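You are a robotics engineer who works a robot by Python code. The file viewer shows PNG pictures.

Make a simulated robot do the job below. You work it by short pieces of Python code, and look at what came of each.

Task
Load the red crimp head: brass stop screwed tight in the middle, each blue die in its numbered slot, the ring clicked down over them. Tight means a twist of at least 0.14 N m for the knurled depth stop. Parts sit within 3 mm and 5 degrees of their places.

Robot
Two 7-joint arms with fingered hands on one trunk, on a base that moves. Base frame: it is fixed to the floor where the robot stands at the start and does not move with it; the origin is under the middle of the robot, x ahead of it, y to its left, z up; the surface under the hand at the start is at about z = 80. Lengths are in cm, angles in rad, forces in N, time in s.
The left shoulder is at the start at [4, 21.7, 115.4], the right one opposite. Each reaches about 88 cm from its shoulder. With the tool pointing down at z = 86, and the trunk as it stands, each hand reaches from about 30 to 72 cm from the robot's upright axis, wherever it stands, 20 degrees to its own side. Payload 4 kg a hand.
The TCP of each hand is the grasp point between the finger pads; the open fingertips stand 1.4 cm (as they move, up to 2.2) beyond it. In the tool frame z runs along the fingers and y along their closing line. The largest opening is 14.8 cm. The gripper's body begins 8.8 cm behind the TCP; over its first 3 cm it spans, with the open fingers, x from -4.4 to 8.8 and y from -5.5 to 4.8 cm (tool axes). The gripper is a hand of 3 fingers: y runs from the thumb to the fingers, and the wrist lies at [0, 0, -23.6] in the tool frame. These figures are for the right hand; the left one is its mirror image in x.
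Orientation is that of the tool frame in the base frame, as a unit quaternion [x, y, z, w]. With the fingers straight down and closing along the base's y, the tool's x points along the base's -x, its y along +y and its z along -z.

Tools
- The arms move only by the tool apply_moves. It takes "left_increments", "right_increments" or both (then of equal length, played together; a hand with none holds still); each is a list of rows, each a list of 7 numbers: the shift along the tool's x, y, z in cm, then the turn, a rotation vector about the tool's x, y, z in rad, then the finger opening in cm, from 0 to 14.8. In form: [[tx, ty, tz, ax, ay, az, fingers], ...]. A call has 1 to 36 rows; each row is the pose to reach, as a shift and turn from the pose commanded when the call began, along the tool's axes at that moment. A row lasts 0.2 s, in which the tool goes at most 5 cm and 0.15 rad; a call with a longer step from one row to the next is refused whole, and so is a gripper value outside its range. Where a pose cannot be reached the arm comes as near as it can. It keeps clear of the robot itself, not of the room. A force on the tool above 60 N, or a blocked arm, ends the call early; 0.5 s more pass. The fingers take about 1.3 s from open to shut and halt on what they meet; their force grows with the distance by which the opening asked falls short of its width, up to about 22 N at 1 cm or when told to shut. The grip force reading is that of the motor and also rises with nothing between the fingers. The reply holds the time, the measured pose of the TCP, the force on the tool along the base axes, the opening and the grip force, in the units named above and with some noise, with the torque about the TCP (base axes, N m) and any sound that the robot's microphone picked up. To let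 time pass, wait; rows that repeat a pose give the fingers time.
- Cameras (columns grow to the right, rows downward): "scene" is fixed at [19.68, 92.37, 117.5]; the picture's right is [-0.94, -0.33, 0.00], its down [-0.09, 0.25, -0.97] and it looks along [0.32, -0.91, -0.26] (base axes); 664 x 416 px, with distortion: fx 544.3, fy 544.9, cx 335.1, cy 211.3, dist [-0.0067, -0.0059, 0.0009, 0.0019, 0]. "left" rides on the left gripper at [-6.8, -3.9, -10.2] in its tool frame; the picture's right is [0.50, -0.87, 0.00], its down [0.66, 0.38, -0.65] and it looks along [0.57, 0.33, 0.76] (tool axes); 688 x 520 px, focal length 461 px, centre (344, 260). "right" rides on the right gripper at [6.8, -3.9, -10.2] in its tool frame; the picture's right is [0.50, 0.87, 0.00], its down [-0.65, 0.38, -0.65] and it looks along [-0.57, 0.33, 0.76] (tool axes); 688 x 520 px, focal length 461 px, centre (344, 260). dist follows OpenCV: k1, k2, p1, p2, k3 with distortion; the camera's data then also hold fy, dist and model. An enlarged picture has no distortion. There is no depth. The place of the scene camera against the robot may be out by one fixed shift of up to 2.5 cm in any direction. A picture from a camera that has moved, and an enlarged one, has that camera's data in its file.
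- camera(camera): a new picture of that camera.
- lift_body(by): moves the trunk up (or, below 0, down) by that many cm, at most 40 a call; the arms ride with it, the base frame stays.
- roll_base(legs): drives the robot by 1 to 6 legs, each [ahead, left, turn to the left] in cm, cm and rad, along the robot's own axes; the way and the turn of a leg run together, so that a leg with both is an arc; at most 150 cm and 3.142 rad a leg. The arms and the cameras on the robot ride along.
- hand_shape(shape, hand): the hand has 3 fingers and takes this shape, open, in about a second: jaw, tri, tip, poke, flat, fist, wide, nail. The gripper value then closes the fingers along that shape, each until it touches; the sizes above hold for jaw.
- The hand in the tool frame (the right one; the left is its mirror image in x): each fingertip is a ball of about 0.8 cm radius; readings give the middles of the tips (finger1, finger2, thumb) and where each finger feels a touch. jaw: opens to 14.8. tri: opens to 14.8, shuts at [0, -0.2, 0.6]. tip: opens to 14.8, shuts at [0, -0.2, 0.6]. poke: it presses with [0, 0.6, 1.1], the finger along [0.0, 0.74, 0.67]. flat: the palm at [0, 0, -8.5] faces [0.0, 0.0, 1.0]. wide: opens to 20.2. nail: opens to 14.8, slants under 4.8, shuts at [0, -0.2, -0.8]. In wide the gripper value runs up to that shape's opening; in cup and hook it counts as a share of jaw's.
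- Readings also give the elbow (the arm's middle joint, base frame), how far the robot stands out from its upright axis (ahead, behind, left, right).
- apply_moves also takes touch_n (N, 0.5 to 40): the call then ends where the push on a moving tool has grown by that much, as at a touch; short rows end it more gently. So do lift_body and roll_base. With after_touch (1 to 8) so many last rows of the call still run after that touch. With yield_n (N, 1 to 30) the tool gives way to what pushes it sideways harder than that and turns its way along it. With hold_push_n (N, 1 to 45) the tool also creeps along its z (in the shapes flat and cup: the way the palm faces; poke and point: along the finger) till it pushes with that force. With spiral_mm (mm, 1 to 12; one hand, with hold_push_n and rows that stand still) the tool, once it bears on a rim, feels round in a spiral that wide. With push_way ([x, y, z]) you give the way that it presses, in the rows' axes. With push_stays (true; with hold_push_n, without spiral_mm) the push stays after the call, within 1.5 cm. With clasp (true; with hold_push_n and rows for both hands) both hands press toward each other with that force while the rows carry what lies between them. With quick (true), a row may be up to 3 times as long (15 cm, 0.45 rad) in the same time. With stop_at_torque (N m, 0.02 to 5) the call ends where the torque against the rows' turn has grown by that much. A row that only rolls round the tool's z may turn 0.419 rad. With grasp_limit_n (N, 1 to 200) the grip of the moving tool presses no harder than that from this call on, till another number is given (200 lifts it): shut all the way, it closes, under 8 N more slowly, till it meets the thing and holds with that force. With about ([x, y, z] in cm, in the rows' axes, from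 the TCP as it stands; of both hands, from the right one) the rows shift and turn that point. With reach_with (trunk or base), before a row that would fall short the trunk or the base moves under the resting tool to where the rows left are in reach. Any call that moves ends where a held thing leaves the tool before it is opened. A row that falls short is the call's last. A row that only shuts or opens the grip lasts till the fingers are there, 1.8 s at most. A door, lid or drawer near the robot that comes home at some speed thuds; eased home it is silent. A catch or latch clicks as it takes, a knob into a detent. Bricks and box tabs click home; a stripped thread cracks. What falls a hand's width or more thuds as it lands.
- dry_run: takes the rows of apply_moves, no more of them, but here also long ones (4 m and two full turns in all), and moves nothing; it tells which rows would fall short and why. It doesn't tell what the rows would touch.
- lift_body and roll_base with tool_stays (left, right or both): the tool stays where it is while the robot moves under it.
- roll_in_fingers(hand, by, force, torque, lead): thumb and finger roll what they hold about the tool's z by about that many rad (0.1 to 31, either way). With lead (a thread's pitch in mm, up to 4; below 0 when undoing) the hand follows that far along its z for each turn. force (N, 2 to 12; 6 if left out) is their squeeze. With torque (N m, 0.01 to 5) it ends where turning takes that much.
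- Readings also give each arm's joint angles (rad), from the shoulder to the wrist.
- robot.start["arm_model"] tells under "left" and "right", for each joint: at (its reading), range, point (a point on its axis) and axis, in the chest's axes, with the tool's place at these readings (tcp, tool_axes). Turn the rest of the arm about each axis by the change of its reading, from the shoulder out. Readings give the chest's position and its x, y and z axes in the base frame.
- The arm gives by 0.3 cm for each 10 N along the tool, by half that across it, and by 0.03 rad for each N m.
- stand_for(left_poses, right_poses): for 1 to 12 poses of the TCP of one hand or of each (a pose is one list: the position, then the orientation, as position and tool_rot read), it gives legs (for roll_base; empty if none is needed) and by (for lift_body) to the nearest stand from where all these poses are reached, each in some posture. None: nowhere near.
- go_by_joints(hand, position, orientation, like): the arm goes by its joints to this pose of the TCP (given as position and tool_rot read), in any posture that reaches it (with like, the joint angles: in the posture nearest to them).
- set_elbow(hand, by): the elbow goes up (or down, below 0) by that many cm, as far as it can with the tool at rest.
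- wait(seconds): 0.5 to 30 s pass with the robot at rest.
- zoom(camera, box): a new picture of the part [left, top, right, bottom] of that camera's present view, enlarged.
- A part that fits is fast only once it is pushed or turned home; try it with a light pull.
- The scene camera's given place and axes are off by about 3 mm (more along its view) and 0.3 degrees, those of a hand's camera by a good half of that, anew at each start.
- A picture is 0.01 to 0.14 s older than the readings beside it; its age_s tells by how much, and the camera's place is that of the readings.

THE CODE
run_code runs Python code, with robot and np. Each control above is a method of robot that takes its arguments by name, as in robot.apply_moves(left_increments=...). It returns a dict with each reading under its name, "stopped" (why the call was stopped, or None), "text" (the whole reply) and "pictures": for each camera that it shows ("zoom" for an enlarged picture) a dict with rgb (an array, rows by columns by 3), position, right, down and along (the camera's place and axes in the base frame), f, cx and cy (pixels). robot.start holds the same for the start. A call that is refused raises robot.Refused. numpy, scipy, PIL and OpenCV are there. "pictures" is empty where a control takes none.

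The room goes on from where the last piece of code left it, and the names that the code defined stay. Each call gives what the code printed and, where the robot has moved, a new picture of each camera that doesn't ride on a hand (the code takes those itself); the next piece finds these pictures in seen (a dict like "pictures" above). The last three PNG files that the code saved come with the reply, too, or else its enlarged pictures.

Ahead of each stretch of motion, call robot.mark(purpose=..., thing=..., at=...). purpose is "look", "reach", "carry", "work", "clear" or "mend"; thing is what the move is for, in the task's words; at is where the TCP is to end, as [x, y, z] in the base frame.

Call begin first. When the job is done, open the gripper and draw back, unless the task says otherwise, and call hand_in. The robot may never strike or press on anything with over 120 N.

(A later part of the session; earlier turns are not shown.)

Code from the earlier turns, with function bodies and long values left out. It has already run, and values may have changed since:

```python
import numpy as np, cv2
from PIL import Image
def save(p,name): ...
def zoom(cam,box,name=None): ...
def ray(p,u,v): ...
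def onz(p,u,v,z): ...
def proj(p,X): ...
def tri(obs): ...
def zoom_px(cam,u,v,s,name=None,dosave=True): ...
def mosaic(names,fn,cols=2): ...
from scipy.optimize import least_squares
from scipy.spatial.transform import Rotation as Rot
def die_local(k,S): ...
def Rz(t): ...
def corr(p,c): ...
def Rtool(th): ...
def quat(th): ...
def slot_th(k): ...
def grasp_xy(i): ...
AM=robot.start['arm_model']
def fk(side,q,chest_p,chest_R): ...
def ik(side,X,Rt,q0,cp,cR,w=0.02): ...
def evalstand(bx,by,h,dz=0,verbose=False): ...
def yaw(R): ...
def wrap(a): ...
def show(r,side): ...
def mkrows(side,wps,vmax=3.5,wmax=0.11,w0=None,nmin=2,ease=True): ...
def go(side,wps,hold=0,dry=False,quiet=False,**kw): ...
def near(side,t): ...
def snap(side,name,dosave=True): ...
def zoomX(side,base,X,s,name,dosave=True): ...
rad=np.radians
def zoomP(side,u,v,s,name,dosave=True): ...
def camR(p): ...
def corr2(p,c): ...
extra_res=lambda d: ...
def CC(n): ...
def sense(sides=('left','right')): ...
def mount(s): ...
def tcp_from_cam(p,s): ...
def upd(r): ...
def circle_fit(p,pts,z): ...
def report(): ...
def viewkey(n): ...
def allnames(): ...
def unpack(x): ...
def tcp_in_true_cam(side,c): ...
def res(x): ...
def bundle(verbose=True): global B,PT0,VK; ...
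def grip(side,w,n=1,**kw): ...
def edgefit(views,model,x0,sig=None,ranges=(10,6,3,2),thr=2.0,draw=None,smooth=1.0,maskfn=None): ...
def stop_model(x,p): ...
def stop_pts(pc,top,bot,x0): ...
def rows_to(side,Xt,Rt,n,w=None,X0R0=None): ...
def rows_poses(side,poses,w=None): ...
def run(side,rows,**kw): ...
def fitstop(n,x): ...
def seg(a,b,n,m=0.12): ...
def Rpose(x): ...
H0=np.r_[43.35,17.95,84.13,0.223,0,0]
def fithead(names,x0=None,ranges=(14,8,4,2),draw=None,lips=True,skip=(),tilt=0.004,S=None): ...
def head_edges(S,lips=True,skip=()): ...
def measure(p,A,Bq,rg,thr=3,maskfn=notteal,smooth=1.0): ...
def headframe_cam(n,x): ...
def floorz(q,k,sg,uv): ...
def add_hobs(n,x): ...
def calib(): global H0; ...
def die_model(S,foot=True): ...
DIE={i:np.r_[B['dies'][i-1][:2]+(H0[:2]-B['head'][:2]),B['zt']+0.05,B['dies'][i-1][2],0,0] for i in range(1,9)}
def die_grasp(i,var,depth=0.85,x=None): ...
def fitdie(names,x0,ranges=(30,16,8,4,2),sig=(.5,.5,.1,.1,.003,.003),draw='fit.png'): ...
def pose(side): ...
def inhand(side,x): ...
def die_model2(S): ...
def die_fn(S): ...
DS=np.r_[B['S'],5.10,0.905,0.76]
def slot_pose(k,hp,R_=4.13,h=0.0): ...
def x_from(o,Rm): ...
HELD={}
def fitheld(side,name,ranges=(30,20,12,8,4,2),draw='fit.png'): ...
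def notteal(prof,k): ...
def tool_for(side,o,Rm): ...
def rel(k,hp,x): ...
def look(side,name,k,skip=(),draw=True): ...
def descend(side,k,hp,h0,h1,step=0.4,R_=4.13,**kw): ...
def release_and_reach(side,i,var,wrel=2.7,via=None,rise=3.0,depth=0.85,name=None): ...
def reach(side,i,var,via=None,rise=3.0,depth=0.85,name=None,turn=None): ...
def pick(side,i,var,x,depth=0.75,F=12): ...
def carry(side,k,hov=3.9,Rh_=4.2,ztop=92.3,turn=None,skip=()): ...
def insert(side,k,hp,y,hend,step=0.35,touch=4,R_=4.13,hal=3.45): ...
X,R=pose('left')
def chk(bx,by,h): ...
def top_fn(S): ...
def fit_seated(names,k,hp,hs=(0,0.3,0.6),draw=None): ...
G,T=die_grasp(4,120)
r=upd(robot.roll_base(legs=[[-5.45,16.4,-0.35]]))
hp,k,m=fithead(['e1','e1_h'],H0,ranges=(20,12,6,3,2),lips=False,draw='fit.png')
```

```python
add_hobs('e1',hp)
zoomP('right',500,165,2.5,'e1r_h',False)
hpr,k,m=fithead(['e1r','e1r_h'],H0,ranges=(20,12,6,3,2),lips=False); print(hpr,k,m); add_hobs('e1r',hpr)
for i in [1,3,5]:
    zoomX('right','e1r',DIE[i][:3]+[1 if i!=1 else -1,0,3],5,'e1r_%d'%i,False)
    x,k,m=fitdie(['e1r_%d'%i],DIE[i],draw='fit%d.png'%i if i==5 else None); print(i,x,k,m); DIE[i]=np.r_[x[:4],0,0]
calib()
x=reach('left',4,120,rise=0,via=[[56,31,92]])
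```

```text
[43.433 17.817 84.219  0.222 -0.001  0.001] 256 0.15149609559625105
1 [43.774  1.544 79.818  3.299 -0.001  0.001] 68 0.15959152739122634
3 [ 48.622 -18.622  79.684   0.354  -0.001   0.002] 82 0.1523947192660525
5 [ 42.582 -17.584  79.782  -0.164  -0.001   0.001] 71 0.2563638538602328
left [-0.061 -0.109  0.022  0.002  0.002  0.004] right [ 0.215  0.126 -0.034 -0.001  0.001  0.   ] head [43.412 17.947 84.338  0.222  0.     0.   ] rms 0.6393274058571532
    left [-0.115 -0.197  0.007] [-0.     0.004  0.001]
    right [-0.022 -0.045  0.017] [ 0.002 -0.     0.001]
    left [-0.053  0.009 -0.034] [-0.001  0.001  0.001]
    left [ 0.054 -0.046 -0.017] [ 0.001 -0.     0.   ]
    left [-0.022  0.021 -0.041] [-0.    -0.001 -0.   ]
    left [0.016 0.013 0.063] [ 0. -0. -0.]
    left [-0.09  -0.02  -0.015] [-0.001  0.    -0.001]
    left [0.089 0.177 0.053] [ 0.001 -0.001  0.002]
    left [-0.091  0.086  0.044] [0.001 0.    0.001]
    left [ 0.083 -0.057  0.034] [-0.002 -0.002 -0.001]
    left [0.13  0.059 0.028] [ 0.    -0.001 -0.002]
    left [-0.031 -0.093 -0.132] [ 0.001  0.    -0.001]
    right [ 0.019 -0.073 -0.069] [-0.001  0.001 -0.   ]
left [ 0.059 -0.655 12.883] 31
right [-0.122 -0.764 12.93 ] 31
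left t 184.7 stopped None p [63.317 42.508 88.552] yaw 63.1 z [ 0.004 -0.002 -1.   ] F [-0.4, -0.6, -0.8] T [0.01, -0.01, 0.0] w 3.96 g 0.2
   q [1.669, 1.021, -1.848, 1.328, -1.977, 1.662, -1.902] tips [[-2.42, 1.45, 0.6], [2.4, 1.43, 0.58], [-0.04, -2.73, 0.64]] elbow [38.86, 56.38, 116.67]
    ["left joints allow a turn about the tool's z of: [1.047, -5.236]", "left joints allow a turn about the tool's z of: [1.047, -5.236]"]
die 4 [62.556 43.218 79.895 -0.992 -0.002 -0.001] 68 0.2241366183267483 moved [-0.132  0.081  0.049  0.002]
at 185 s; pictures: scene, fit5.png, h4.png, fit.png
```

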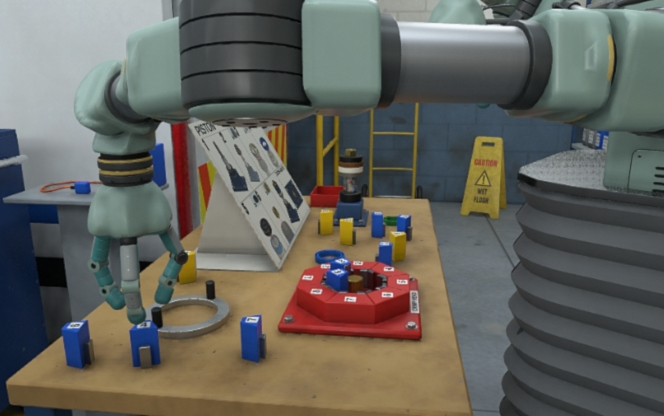

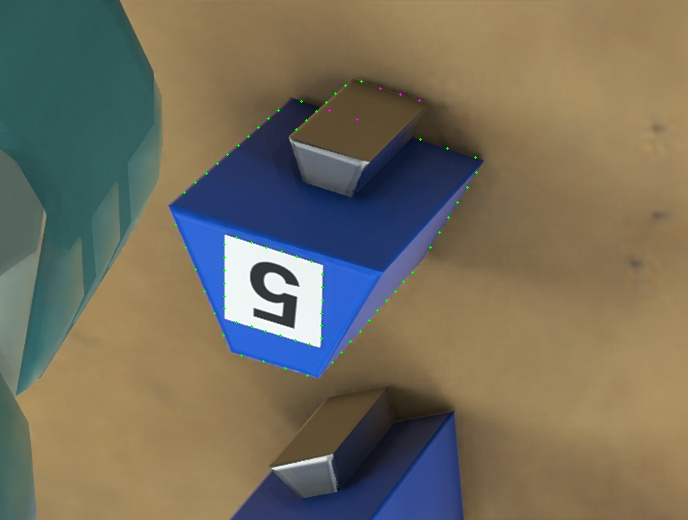

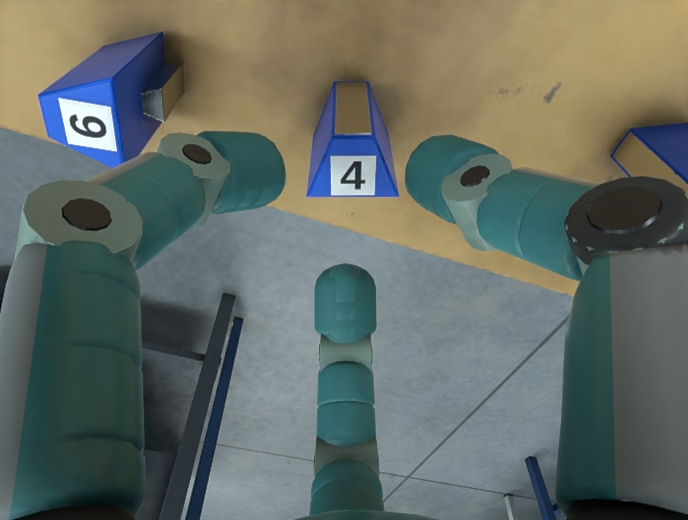

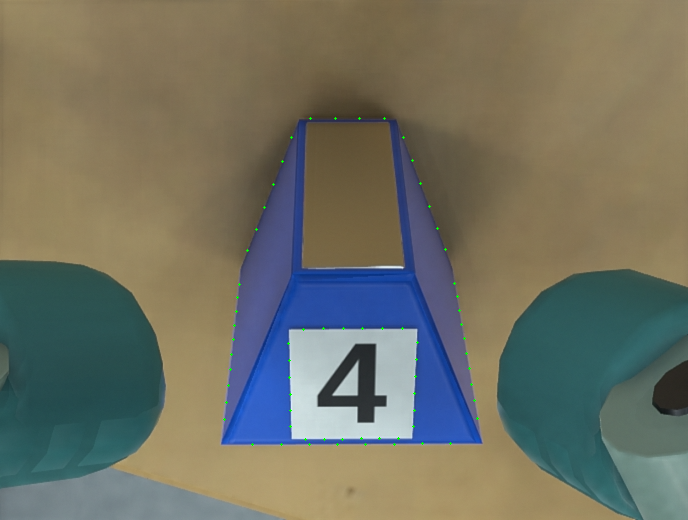

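```python
xg=pick('left',4,120,x,depth=0.7)
import shutil; shutil.copy('fit.png','fitg.png')
x,hp,y=carry('left',4,skip=(8,2))
```

```text
left t 187.6 stopped None p [62.983 42.175 84.777] yaw 63.1 z [-0.001 -0.001 -1.   ] F [0.7, -0.3, 0.8] T [0.02, -0.01, -0.01] w 1.84 g 12.3
   q [1.583, 1.011, -1.833, 1.319, -1.969, 1.576, -1.859] tips [[-1.35, 0.85, 0.63], [1.53, 0.76, 0.48], [0.01, -1.68, 0.62]] elbow [39.18, 55.94, 115.17]
    ["left joints allow a turn about the tool's z of: [1.047, -5.236]", 'left_mean force: [0.23, -0.28, 0.23]', 'left_touch: [[-1.0, 0.63, 0.56], [0.89, 0.6, 0.53], [-0.14, -1.09, 0.62]]', "left joints allow a turn about the tool's z of: [1.047, -5.236]"]
held [62.43  43.096 79.876 -0.992 -0.001  0.001] tilt deg [-0.063  0.05 ] 45 0.2 top centre in tool [-0.045  0.028 -0.152]
left t 193.2 stopped None p [42.086 15.139 90.025] yaw 177.7 z [-0.003  0.006 -1.   ] F [0.0, -0.1, -2.9] T [0.03, -0.01, 0.02] w 1.81 g 11.7
   q [1.449, 0.62, -1.475, 2.063, -2.318, 2.018, 1.07] tips [[-1.51, 0.76, 0.61], [1.53, 0.76, 0.48], [0.01, -1.68, 0.62]] elbow [44.29, 42.96, 112.22]
    ["left joints allow a turn about the tool's z of: [4.363, -2.269]", 'left_touch: [[-0.97, 0.43, 0.65], [0.89, 0.52, 0.55], [-0.11, -1.15, 0.67]]', "left joints allow a turn about the tool's z of: [4.363, -2.269]"]
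held [41.472 14.293 85.13   0.999  0.002  0.008] tilt deg [0.091 0.47 ] 45 0.3 top centre in tool [-0.072 -0.019 -0.154]
head [43.495 17.909 84.336  0.223  0.003 -0.001] 169 0.13
die in slot frame: R 4.135 lat 0.217 h 3.938 yaw -0.53 tilt [-0.377 -0.36 ]
at 193 s; pictures: scene, fitg.png, fit.png, c.png
```

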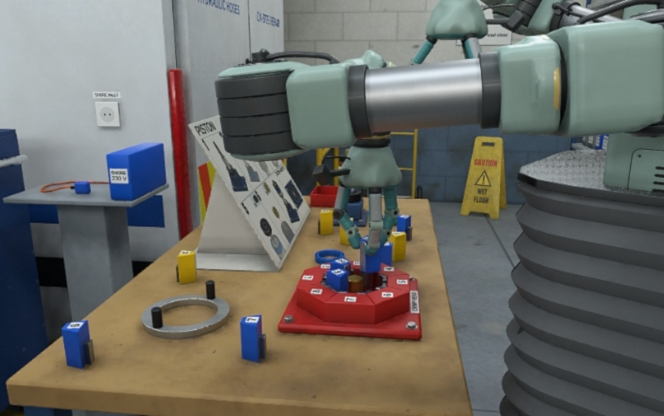

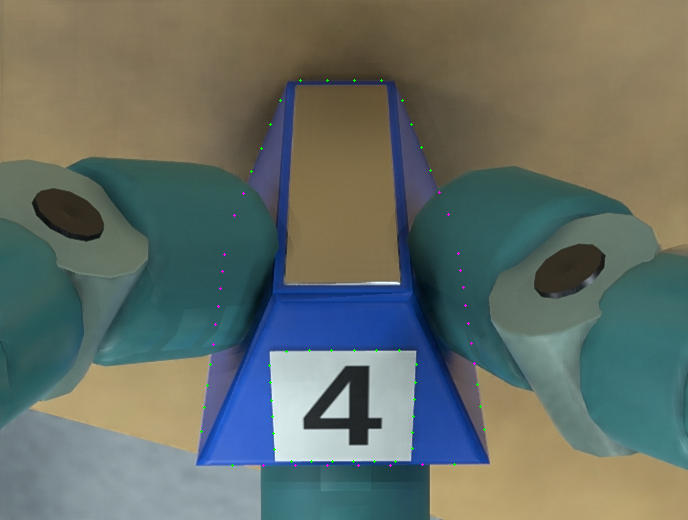

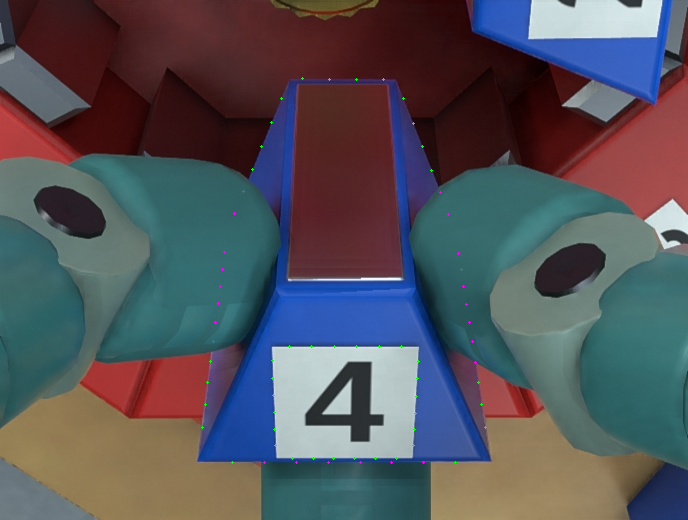

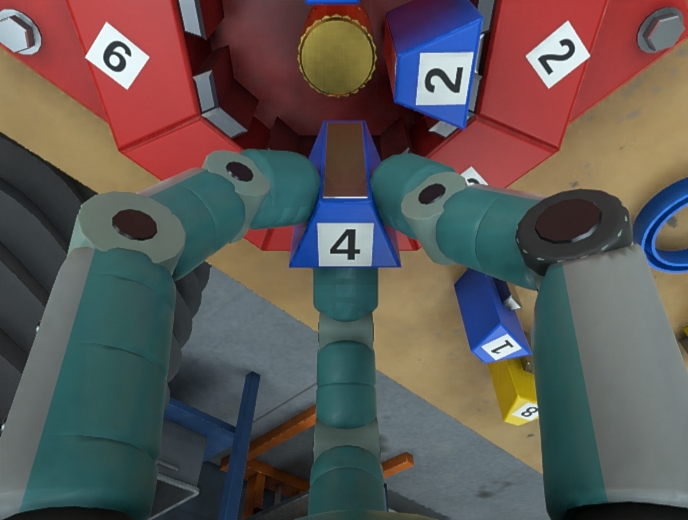

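```python
hp=insert('left',4,hp,y,0.85,R_=4.16)
```

```text
left t 196.1 stopped None p [41.803 15.243 86.803] yaw 178.1 z [ 0.005  0.009 -1.   ] F [-0.4, 0.2, -2.5] T [0.02, -0.03, 0.0] w 1.81 g 11.9
   q [1.388, 0.618, -1.504, 2.065, -2.377, 1.974, 1.107] tips [[-1.51, 0.76, 0.61], [1.53, 0.76, 0.48], [0.01, -1.68, 0.62]] elbow [44.02, 42.76, 110.28]
    ["left joints allow a turn about the tool's z of: [4.363, -2.269]", 'left_touch: [[-0.95, 0.45, 0.57], [0.88, 0.52, 0.57], [-0.13, -1.04, 0.67]]', "left joints allow a turn about the tool's z of: [4.363, -2.269]"]
die in slot frame: R 4.223 lat 0.003 h 0.814 yaw -0.01 tilt [-0.135  0.011]
at 196 s; pictures: scene, i4.png
```

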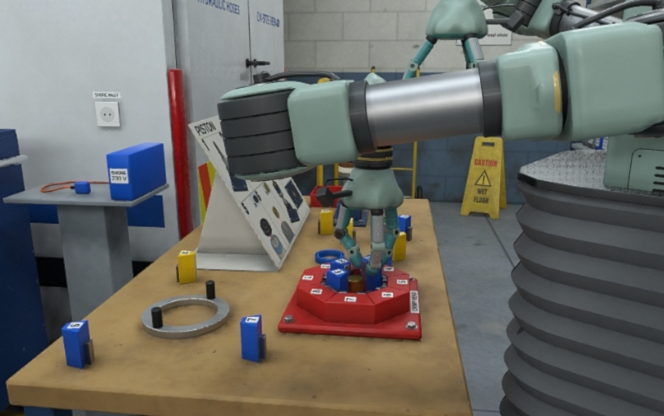

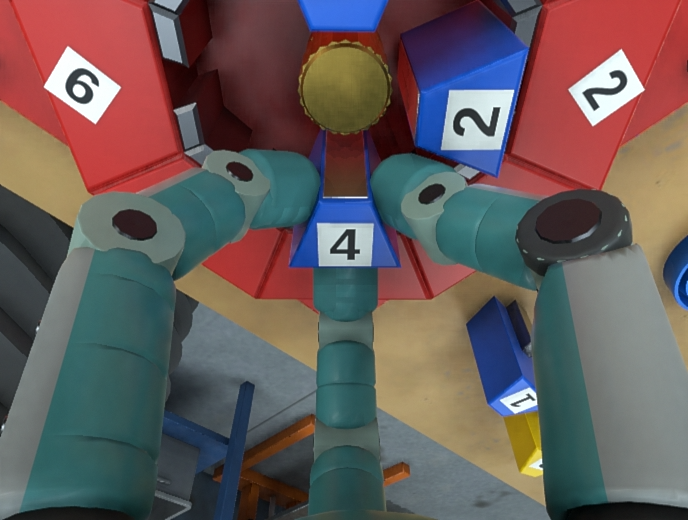

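```python
x=release_and_reach('left',6,120,wrel=2.5,via=[[47,20,91.5],[64,38,91]],rise=2.5)
```

```text
left t 196.9 stopped None p [41.805 15.237 86.905] yaw 178.1 z [ 0.004  0.009 -1.   ] F [0.3, 0.6, 1.3] T [-0.01, -0.02, 0.01] w 2.32 g 0.1
   q [1.389, 0.618, -1.504, 2.066, -2.375, 1.976, 1.105] tips [[-1.7, 1.04, 0.62], [1.67, 0.97, 0.51], [0.04, -1.95, 0.65]] elbow [43.96, 42.98, 110.49]
    ["left joints allow a turn about the tool's z of: [4.363, -2.269]", 'left_mean force: [-0.35, -0.22, -1.54]', "left joints allow a turn about the tool's z of: [4.363, -2.269]"]
left t 201.8 stopped None p [71.073 45.713 88.451] yaw 142.7 z [ 0.003 -0.007 -1.   ] F [0.0, 0.8, -0.5] T [0.0, -0.04, 0.01] w 3.94 g 0.0
   q [1.552, 0.798, -1.696, 0.681, -2.009, 1.759, -0.969] tips [[-2.45, 1.37, 0.66], [2.43, 1.38, 0.62], [-0.03, -2.79, 0.55]] elbow [42.8, 49.07, 114.91]
    ["left joints allow a turn about the tool's z of: [1.92, -4.014]", "left joints allow a turn about the tool's z of: [1.92, -4.014]"]
die 6 [70.153 45.083 79.988  0.391  0.     0.   ] 68 0.36981685477562654 moved [-0.132  0.037  0.142  0.001]
at 202 s; pictures: scene, h6.png, fit.png
```

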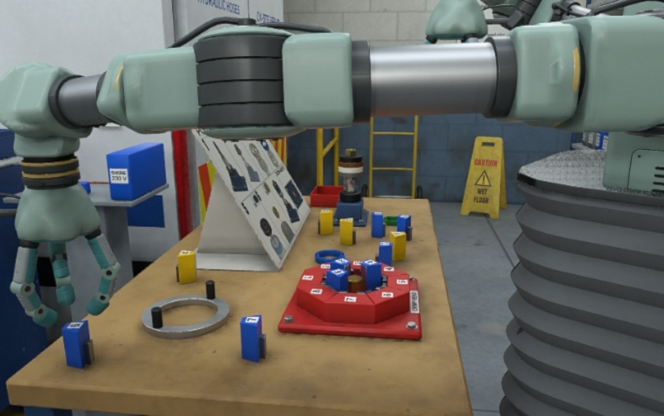

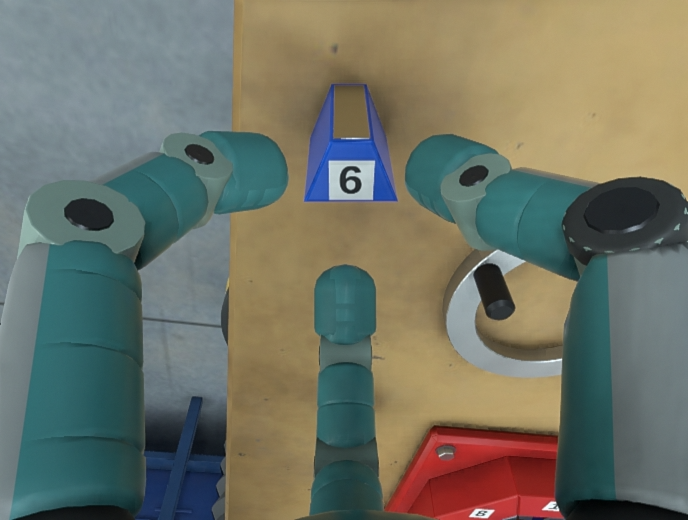

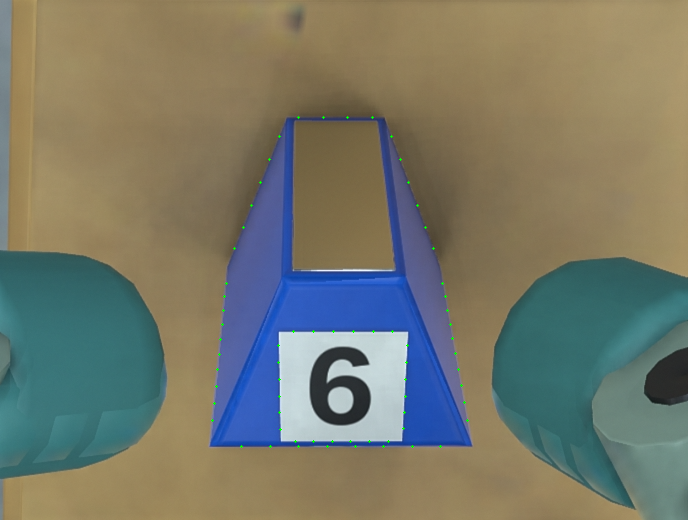

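```python
xg=pick('left',6,120,x,depth=0.7)
x,hp,y=carry('left',6,skip=(8,2,4))
```

```text
left t 204.5 stopped None p [71.159 45.274 84.808] yaw 142.2 z [-0.    -0.001 -1.   ] F [-0.4, -0.1, -0.6] T [0.01, -0.04, -0.03] w 1.85 g 8.7
   q [1.478, 0.763, -1.677, 0.623, -1.988, 1.693, -0.97] tips [[-1.5, 0.9, 0.57], [1.37, 0.86, 0.52], [0.03, -1.61, 0.59]] elbow [42.77, 48.18, 112.74]
    ["left joints allow a turn about the tool's z of: [1.92, -4.014]", 'left_mean force: [-0.02, 0.02, 0.08]', 'left_touch: [[-1.08, 0.51, 0.63], [0.97, 0.59, 0.51], [-0.05, -0.99, 0.61]]', "left joints allow a turn about the tool's z of: [1.92, -4.014]"]
held [70.141 44.949 79.911  0.39  -0.001 -0.002] tilt deg [-0.059 -0.121] 46 0.29 top centre in tool [-0.071  0.07  -0.157]
left t 209.6 stopped None p [40.696 19.796 89.831] yaw 87.6 z [-0.003  0.005 -1.   ] F [-0.3, 0.2, -2.3] T [-0.02, -0.06, -0.03] w 1.78 g 11.2
   q [1.587, 0.747, -1.663, 2.192, -2.178, 1.813, -0.387] tips [[-1.46, 0.77, 0.63], [1.28, 0.9, 0.53], [0.03, -1.61, 0.59]] elbow [43.11, 47.2, 115.79]
    ["left joints allow a turn about the tool's z of: [2.793, -4.014]", 'left_touch: [[-1.17, 0.5, 0.62], [0.96, 0.44, 0.5], [-0.08, -1.11, 0.58]]', "left joints allow a turn about the tool's z of: [2.793, -4.014]"]
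held [39.832 20.475 84.943 -0.585  0.016  0.016] tilt deg [0.942 0.902] 46 0.34 top centre in tool [-0.133 -0.004 -0.139]
head [43.401 18.074 84.203  0.222  0.    -0.002] 129 0.16
die in slot frame: R 4.299 lat -0.126 h 3.877 yaw -1.23 tilt [-0.23  -1.362]
at 210 s; pictures: scene, fit.png, c.png
```

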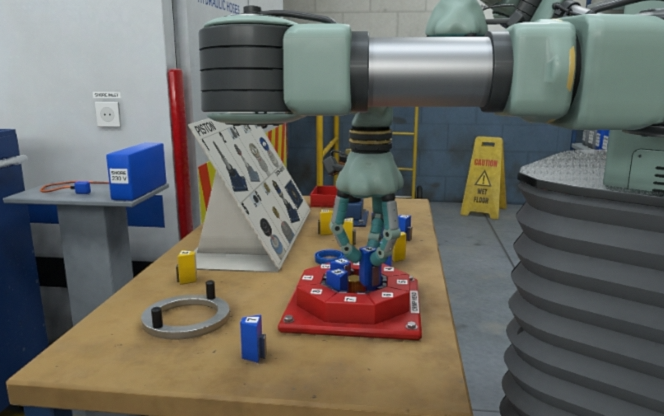

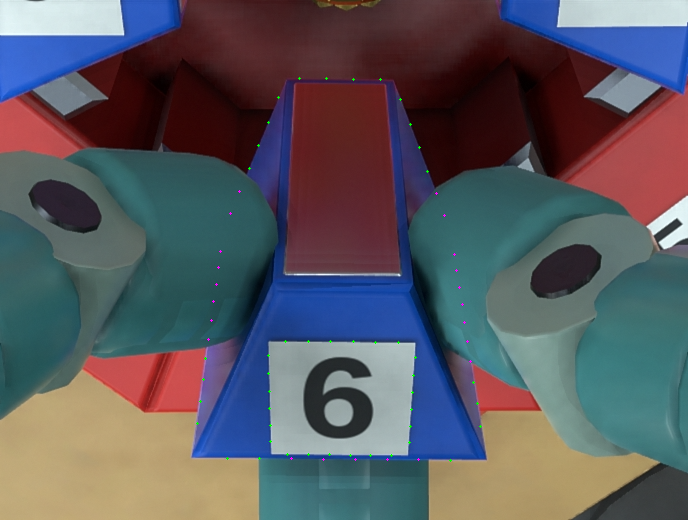

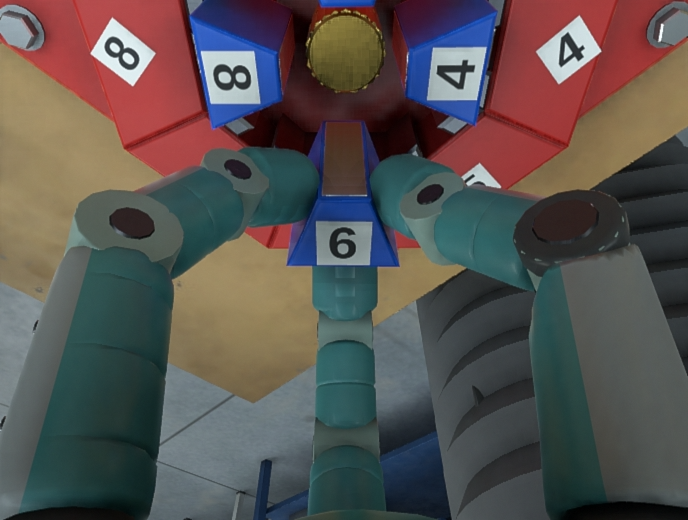

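```python
hp=insert('left',6,hp,y,0.85,R_=4.16)
```

```text
left t 212.6 stopped None p [40.641 19.78  86.942] yaw 88.8 z [ 0.017 -0.009 -1.   ] F [-0.3, -1.5, -2.0] T [-0.04, 0.03, 0.03] w 1.8 g 12.0
   q [1.52, 0.749, -1.689, 2.199, -2.262, 1.763, -0.33] tips [[-1.46, 0.77, 0.63], [1.41, 0.85, 0.56], [0.03, -1.61, 0.59]] elbow [43.2, 47.6, 113.93]
    ["left joints allow a turn about the tool's z of: [2.967, -3.84]", 'left_touch: [[-1.12, 0.5, 0.52], [0.91, 0.49, 0.51], [-0.1, -1.04, 0.62]]', "left joints allow a turn about the tool's z of: [2.967, -3.84]"]
die in slot frame: R 4.167 lat -0.097 h 0.988 yaw 0.03 tilt [-0.003 -2.327]
at 213 s; pictures: scene, i6.png
```

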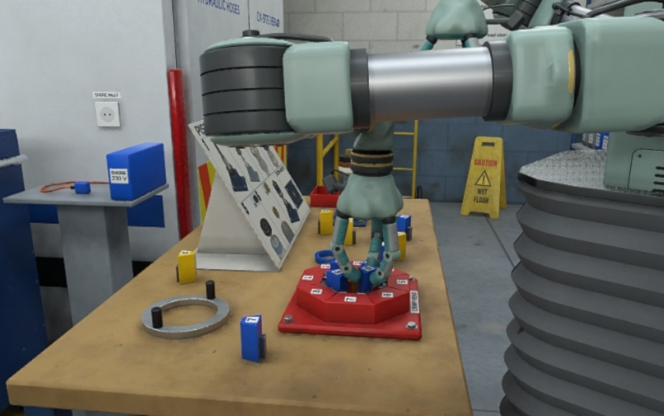

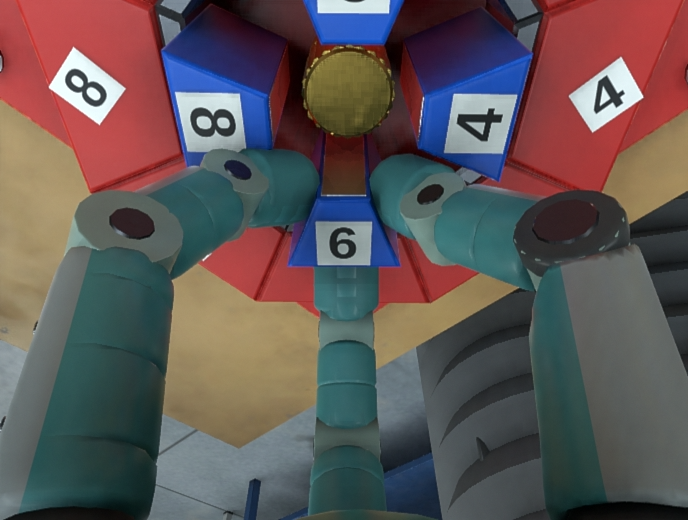

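```python
def edgefit(views,model,x0,sig=None,ranges=(10,6,3,2),thr=2.0,draw=None,smooth=1.0,maskfn=None,xp=None):
    x=np.array(x0,float); xp=np.array(x0 if xp is None else xp,float)
    for rg in ranges:
        data=[]
        for p in views:
            A,Bq,vis=model(x,p); ok,q,n=measure(p,A,Bq,rg,thr,maskfn,smooth); data.append((p,ok&vis,q,n))
        c=max(0.8,rg/4)
        def img(y): return np.concatenate([(((proj(p,model(y,p)[0])-q)*n).sum(1))[ok] for p,ok,q,n in data])
        def f(y):
            r=img(y); r=np.sign(r)*c*np.sqrt(np.log1p((r/c)**2))
            return np.r_[r,(y-xp)/np.array(sig)] if sig is not None else r
        s=least_squares(f,x,max_nfev=30); x=s.x
    r=img(x); npts=len(r); med=np.median(np.abs(r))
    if draw:
        ims=[]
        for p,ok,q,n in data:
            im=np.ascontiguousarray(np.asarray(p['rgb']).astype(np.uint8)); A,_,vis=model(x,p)
            for (u,v),o,vv in zip(proj(p,A),ok,vis):
                if vv and abs(u)<5000 and abs(v)<5000: cv2.circle(im,(int(round(u)),int(round(v))),1,(0,255,0) if o else (255,0,255),-1)
            ims.append(im)
        h=max(i.shape[0] for i in ims); Image.fromarray(np.hstack([np.pad(i,((0,h-i.shape[0]),(0,0),(0,0))) for i in ims])).save(draw)
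    return x,npts,med
_fithead=fithead
def fithead(names,x0=None,ranges=(14,8,4,2),draw=None,lips=True,skip=(),tilt=0.002,S=None):
    return _fithead(names,x0,ranges,draw,lips,skip,tilt,S)
hp,k,m=fithead(['i6','i6_h'],H0,ranges=(10,6,3,2),lips=False); print(hp,k,m)
X,R=pose('left'); t,Rd=HELD['left']; rel(6,hp,x_from(X+R@t,R@Rd))
for k in (8,4,2): fit_seated(['i6','i6_h'],k,hp,hs=(0,))
x=release_and_reach('left',7,120,wrel=2.5,via=[[44,25,90.5]],rise=2.5)
```

```text
[43.25  18.117 84.356  0.222  0.001  0.001] 49 0.1444185831021579
die in slot frame: R 4.069 lat -0.095 h 0.798 yaw -0.01 tilt [-0.181  0.164]
8 70 0.22 die in slot frame: R 4.210 lat 0.041 h 0.119 yaw -0.28 tilt [-0.219  0.304]
4 88 0.28 die in slot frame: R 4.101 lat 0.042 h 0.096 yaw 0.21 tilt [ 0.459 -0.212]
2 32 0.09 die in slot frame: R 4.057 lat -0.003 h 0.102 yaw 0.59 tilt [0.026 0.053]
left t 213.7 stopped None p [40.643 19.763 86.931] yaw 88.8 z [ 0.017 -0.009 -1.   ] F [-0.1, -0.3, 0.1] T [-0.01, -0.03, 0.01] w 2.46 g 0.0
   q [1.52, 0.747, -1.689, 2.199, -2.262, 1.765, -0.328] tips [[-1.85, 1.01, 0.48], [1.78, 1.04, 0.54], [0.09, -2.03, 0.61]] elbow [43.26, 47.27, 114.22]
    ["left joints allow a turn about the tool's z of: [2.967, -3.84]", 'left_mean force: [-0.12, -0.45, -0.76]', "left joints allow a turn about the tool's z of: [2.967, -3.84]"]
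left t 217.0 stopped None p [51.398 36.652 88.27 ] yaw 137.1 z [-0.002 -0.002 -1.   ] F [-0.1, -0.1, 0.1] T [0.01, -0.01, 0.0] w 3.78 g 0.1
   q [1.511, 1.152, -1.611, 1.916, -2.187, 1.794, -0.195] tips [[-2.36, 1.34, 0.61], [2.37, 1.46, 0.68], [-0.05, -2.83, 0.58]] elbow [35.79, 60.23, 114.31]
    ["left joints allow a turn about the tool's z of: [2.967, -3.665]", "left joints allow a turn about the tool's z of: [2.967, -3.665]"]
die 7 [50.218 36.375 79.846  0.293  0.002 -0.   ] 68 0.40387881482911037 moved [-0.095  0.051  0.    -0.004]
at 217 s; pictures: scene, h7.png, fit.png
```

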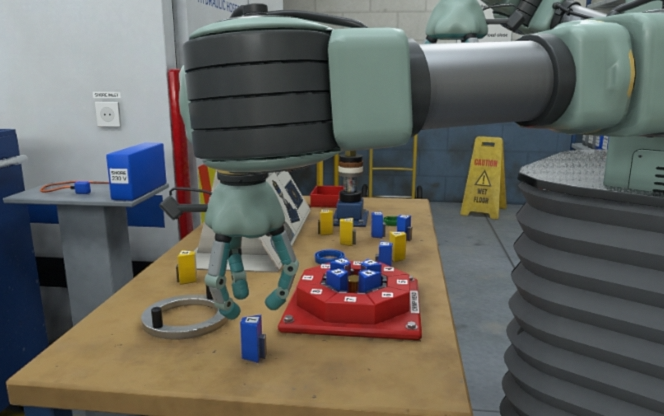

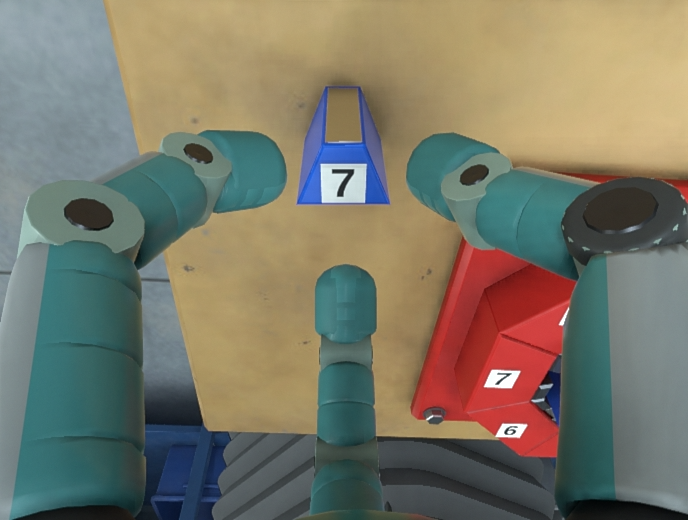

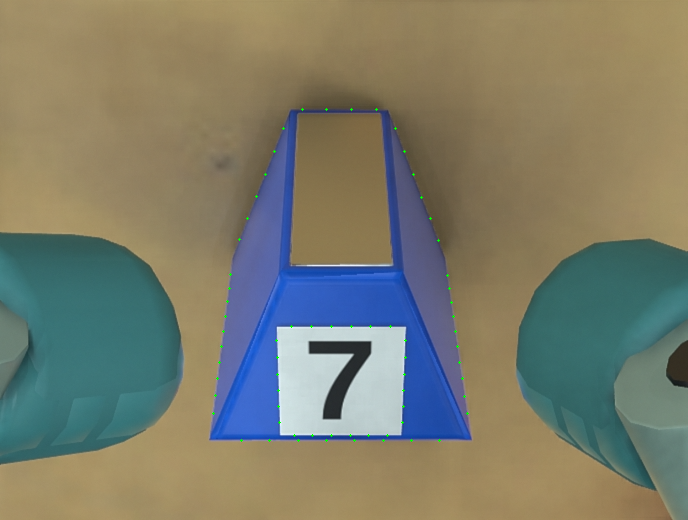

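```python
xg=pick('left',7,120,x,depth=0.6)
x,hp,y=carry('left',7,hov=4.2,Rh_=5.2,skip=(8,2,4,6,7))
for k in (8,6,4,2): fit_seated(['c7','c7_h'],k,hp,hs=(0,))
```

```text
left t 219.8 stopped None p [51.314 36.444 84.854] yaw 136.7 z [ 0.004  0.002 -1.   ] F [-0.6, 0.0, -0.7] T [0.02, 0.04, -0.01] w 1.66 g 12.2
   q [1.431, 1.141, -1.618, 1.908, -2.215, 1.709, -0.154] tips [[-1.49, 0.83, 0.58], [1.4, 0.79, 0.66], [-0.02, -1.62, 0.67]] elbow [36.02, 59.95, 113.37]
    ["left joints allow a turn about the tool's z of: [2.967, -3.665]", 'left_mean force: [-0.27, 0.01, 0.08]', 'left_touch: [[-1.14, 0.47, 0.64], [0.89, 0.54, 0.63], [-0.08, -1.13, 0.65]]', "left joints allow a turn about the tool's z of: [2.967, -3.665]"]
held [50.271 36.201 79.904  0.285 -0.002 -0.002] tilt deg [-0.086 -0.087] 46 0.22 top centre in tool [-0.058  0.046 -0.104]
left t 223.9 stopped None p [42.453 22.164 90.528] yaw 43.3 z [-0.002 -0.003 -1.   ] F [-0.4, -0.2, -2.4] T [-0.04, 0.0, 0.01] w 1.66 g 12.3
   q [1.648, 0.822, -1.733, 2.173, -2.128, 1.745, -1.229] tips [[-1.5, 0.91, 0.63], [1.4, 0.79, 0.66], [-0.05, -1.55, 0.51]] elbow [42.67, 50.09, 117.74]
    ["left joints allow a turn about the tool's z of: [1.92, -4.887]", 'left_touch: [[-1.09, 0.68, 0.56], [0.91, 0.53, 0.55], [-0.1, -1.06, 0.53]]', "left joints allow a turn about the tool's z of: [1.92, -4.887]"]
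held [42.237 23.182 85.558 -1.347 -0.014  0.015] tilt deg [-0.775  0.847] 47 0.35 top centre in tool [-0.061  0.084 -0.092]
head [43.338 18.001 84.371  0.222  0.    -0.   ] 137 0.14
die in slot frame: R 5.296 lat -0.069 h 4.315 yaw 0.09 tilt [1.014 0.588]
8 81 0.12 die in slot frame: R 4.222 lat 0.063 h 0.097 yaw -0.35 tilt [-0.087  0.192]
6 84 0.17 die in slot frame: R 4.072 lat 0.011 h 0.099 yaw 1.61 tilt [0.151 0.291]
numpy/_core/fromnumeric.py:3860: RuntimeWarning: Mean of empty slice.
  return _methods._mean(a, axis=axis, dtype=dtype,
numpy/_core/_methods.py:144: RuntimeWarning: invalid value encountered in scalar divide
  ret = ret.dtype.type(ret / rcount)
4 0 nan die in slot frame: R 4.150 lat 0.000 h 0.000 yaw -0.00 tilt [0. 0.]
2 0 nan die in slot frame: R 4.150 lat -0.000 h 0.000 yaw -0.00 tilt [0. 0.]
at 224 s; pictures: scene, fit.png, c.png
```

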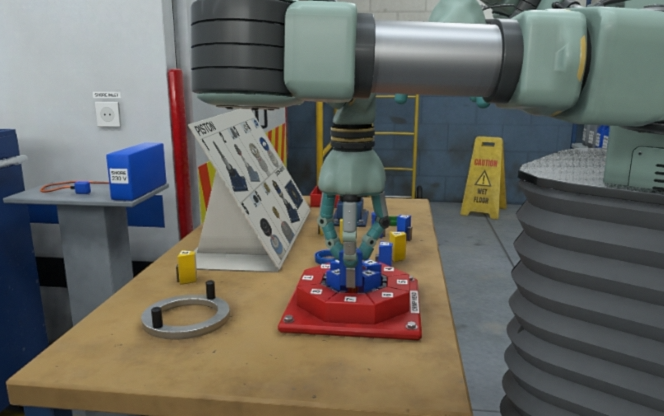

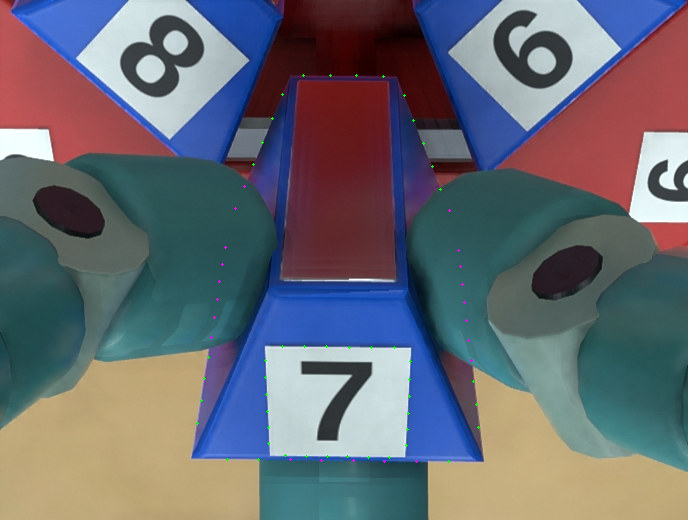

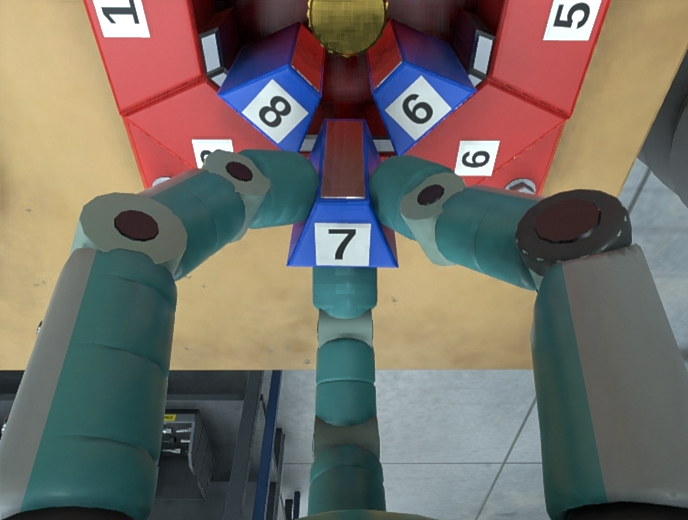

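```python
def insert(side,k,hp,y,hend,step=0.3,touch=4,R_=4.17,hal=3.5):
    X,R=pose(side); Xa,Ra=tool_for(side,*slot_pose(k,hp,R_,hal))
    Xb,_=tool_for(side,*slot_pose(k,hp,y[0],hal))
    rv=Rot.from_matrix(Ra@R.T).as_rotvec(); ps=[]
    for fl,fr,fz in [(0.5,0.12,0.2),(1,0.4,0.5),(1,0.72,0.75),(1,0.93,0.9),(1,1,1)]:
        Q=X+(Xb-X)*[fl,fl,fz]+(Xa-Xb)*fr
        ps.append((Q,Rot.from_rotvec(rv*fl).as_matrix()@R))
    hs=[hal-0.2,hal-0.4]+list(np.linspace(hal-0.4,hend,int(np.ceil((hal-0.4-hend)/step))+1)[1:])
    ps+=[tool_for(side,*slot_pose(k,hp,R_,h)) for h in hs]
    r=run(side,rows_poses(side,ps),touch_n=touch)
    n='i%d'%k; snap(side,n); zoomP(side,345,170,1.5,n+'_h',False)
    hp2,_,_=fithead([n,n+'_h'],H0,ranges=(10,6,3,2),lips=False)
    X,R=pose(side); t,Rd=HELD[side]; rel(k,hp2,x_from(X+R@t,R@Rd)); return hp2
hp=insert('left',7,hp,y,1.75)
zoomP('scene',345,268,6,'i7_s')
```

```text
left t 227.2 stopped stopped in row 12 (left hand): the force on the tool changed by as much as was asked; the commanded pose now lies on the row's line, as far along as the tool got p [42.657 20.82  88.185] yaw 43.0 z [ 0.014  0.011 -1.   ] F [0.4, -1.2, -1.1] T [-0.01, -0.01, -0.03] w 1.67 g 12.5
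   q [1.604, 0.771, -1.759, 2.15, -2.189, 1.723, -1.187] tips [[-1.5, 0.91, 0.63], [1.4, 0.79, 0.66], [-0.05, -1.55, 0.51]] elbow [43.46, 47.98, 116.67]
    ["left joints allow a turn about the tool's z of: [1.92, -4.712]", "stopped in row 12 (left hand): the force on the tool changed by as much as was asked; the commanded pose now lies on the row's line, as far along as the tool got", 'left_touch: [[-1.13, 0.56, 0.73], [0.92, 0.58, 0.61], [-0.12, -1.0, 0.59]]', "left joints allow a turn about the tool's z of: [1.92, -4.712]"]
die in slot frame: R 4.105 lat -0.032 h 1.946 yaw -0.19 tilt [-0.101 -0.027]
at 227 s; pictures: scene, i7.png, i7_s.png
```

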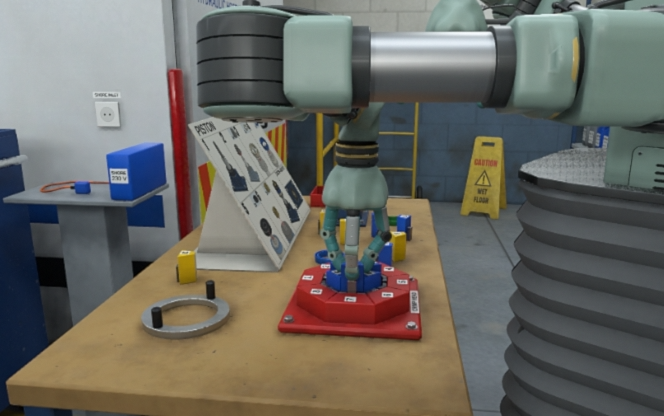

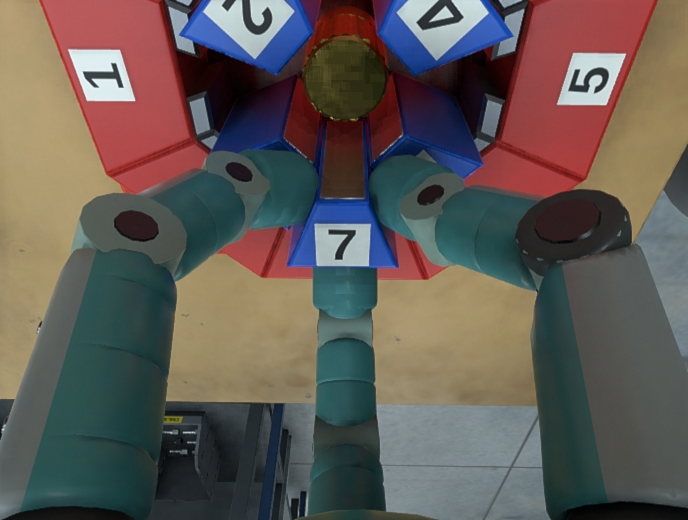

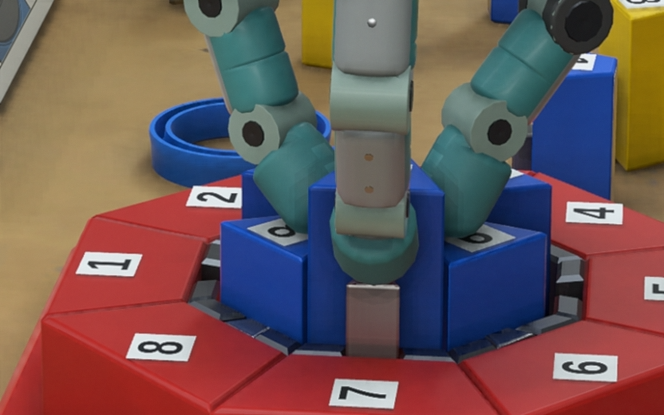

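```python
X,R=pose('left'); th=yaw(R)
robot.mark(purpose='clear',thing='blue die 7',at=[float(a) for a in X+[0,0,3]])
run('left',[[0,0,-0.1,0,0,0,2.6]])
snap('left','j7',False); zoomP('left',345,170,1.5,'j7_h',False)
hp,_,_=fithead(['j7','j7_h'],H0,ranges=(10,6,3,2),lips=False)
fit_seated(['j7_h'],7,hp,hs=(0,0.5,1,1.5),draw='fit.png')
zoomP('scene',345,268,6,'j7_s')
```

```text
left t 227.9 stopped None p [42.545 20.969 88.223] yaw 43.1 z [ 0.015  0.012 -1.   ] F [-0.6, -0.3, 0.4] T [0.01, 0.02, -0.01] w 2.26 g 0.0
   q [1.606, 0.773, -1.759, 2.154, -2.187, 1.724, -1.185] tips [[-1.81, 1.06, 0.66], [1.75, 1.04, 0.69], [0.0, -1.95, 0.56]] elbow [42.99, 48.32, 116.32]
    ["left joints allow a turn about the tool's z of: [1.92, -4.712]", "left joints allow a turn about the tool's z of: [1.92, -4.712]"]
7 28 0.05 die in slot frame: R 4.174 lat 0.010 h 0.039 yaw -0.49 tilt [0.011 0.227]
at 228 s; pictures: scene, fit.png, j7_s.png
```

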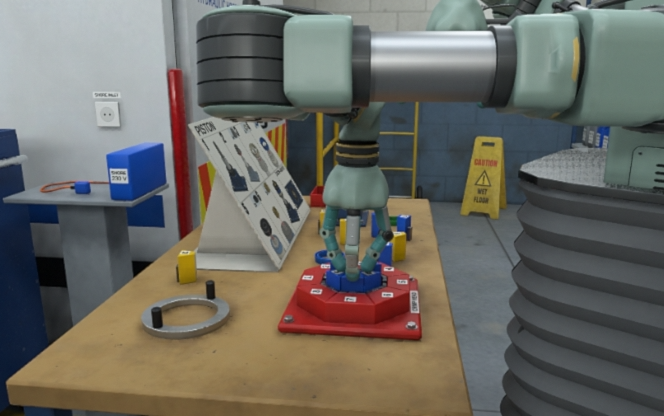

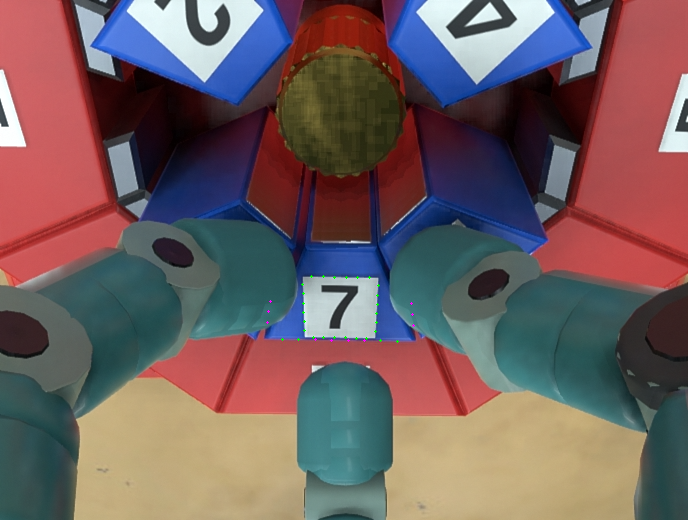

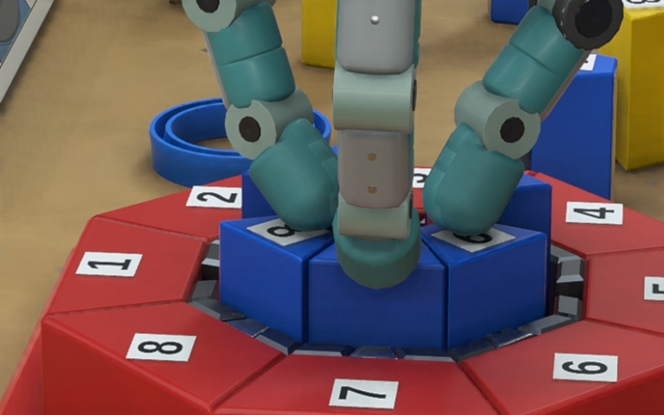

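```python
zoomP('right',258,115,5,'y8',True); zoomP('right',130,190,2.6,'y1',True)
print(proj(CC('y8'),[42,-5.4,84.85]))
```

```text
[[300.321 283.925]]
at 228 s; pictures: y8.png, y1.png
```

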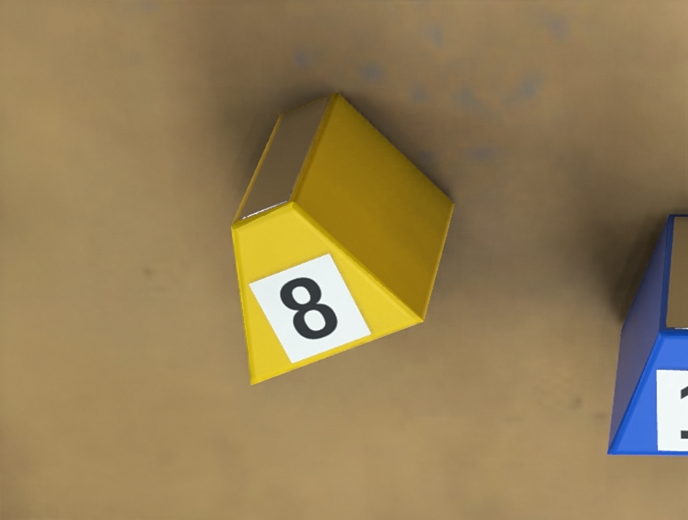

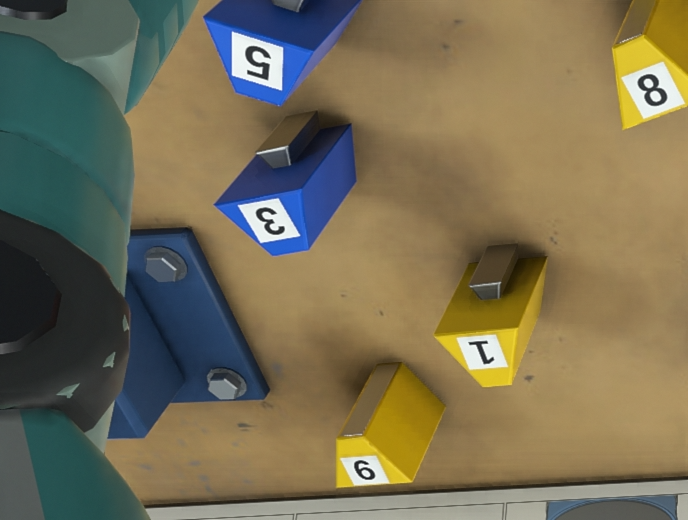

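```python
Y8=np.array([onz(CC('y8'),u,v,84.8)[:2] for u,v in [(232,227),(293,202),(423,321),(251,384)]]); print(Y8)
Y1=np.array([onz(CC('y1'),u,v,84.8)[:2] for u,v in [(435,335),(518,327),(512,385),(482,387)]]); print(Y1)
print('lub plate',[onz(CC('y1'),u,v,80.3)[:2] for u,v in [(190,229),(268,395)]],'block',onz(CC('y1'),183,380,80.5))
def clear(i,var,polys,w=3.0):
    G,T=die_grasp(i,var)
    for a in (60,-60,180):
        d=np.array([np.cos(T+rad(a)),np.sin(T+rad(a))]); n=np.array([-d[1],d[0]]); r=w/2+0.8
        pts=[G[:2]+d*s+n*t for s in np.linspace(r,r+2.35,6) for t in (-0.95,0,0.95)]
        print(i,a,[round(min(-cv2.pointPolygonTest(Pq.astype(np.float32),tuple(map(float,q)),True) for q in pts),2) for Pq in polys])
clear(1,0,[Y8]); clear(3,120,[Y1])
D3=np.array([(Rz(DIE[3][3])@die_local(k,DS[:8])+DIE[3][:3])[:2] for k in ['BLt','BRt','FRt','FLt']]); clear(5,120,[D3,Y8])
```

```text
[[41.232 -6.559]
 [40.631 -5.586]
 [42.32  -3.33 ]
 [43.996 -6.166]]
[[ 53.7   -12.886]
 [ 52.772  -9.789]
 [ 55.633 -10.091]
 [ 55.942 -11.25 ]]
lub plate [array([ 53.668, -23.589]), array([ 61.886, -21.889])] block [ 61.488 -25.293  80.5  ]
1 60 [0.34]
1 -60 [6.16]
1 180 [4.98]
3 60 [8.39]
3 -60 [2.51]
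3 180 [6.32]
5 60 [6.53, 9.71]
5 -60 [2.01, 7.64]
5 180 [3.38, 13.48]
at 228 s; pictures: none, as the robot has not moved
```

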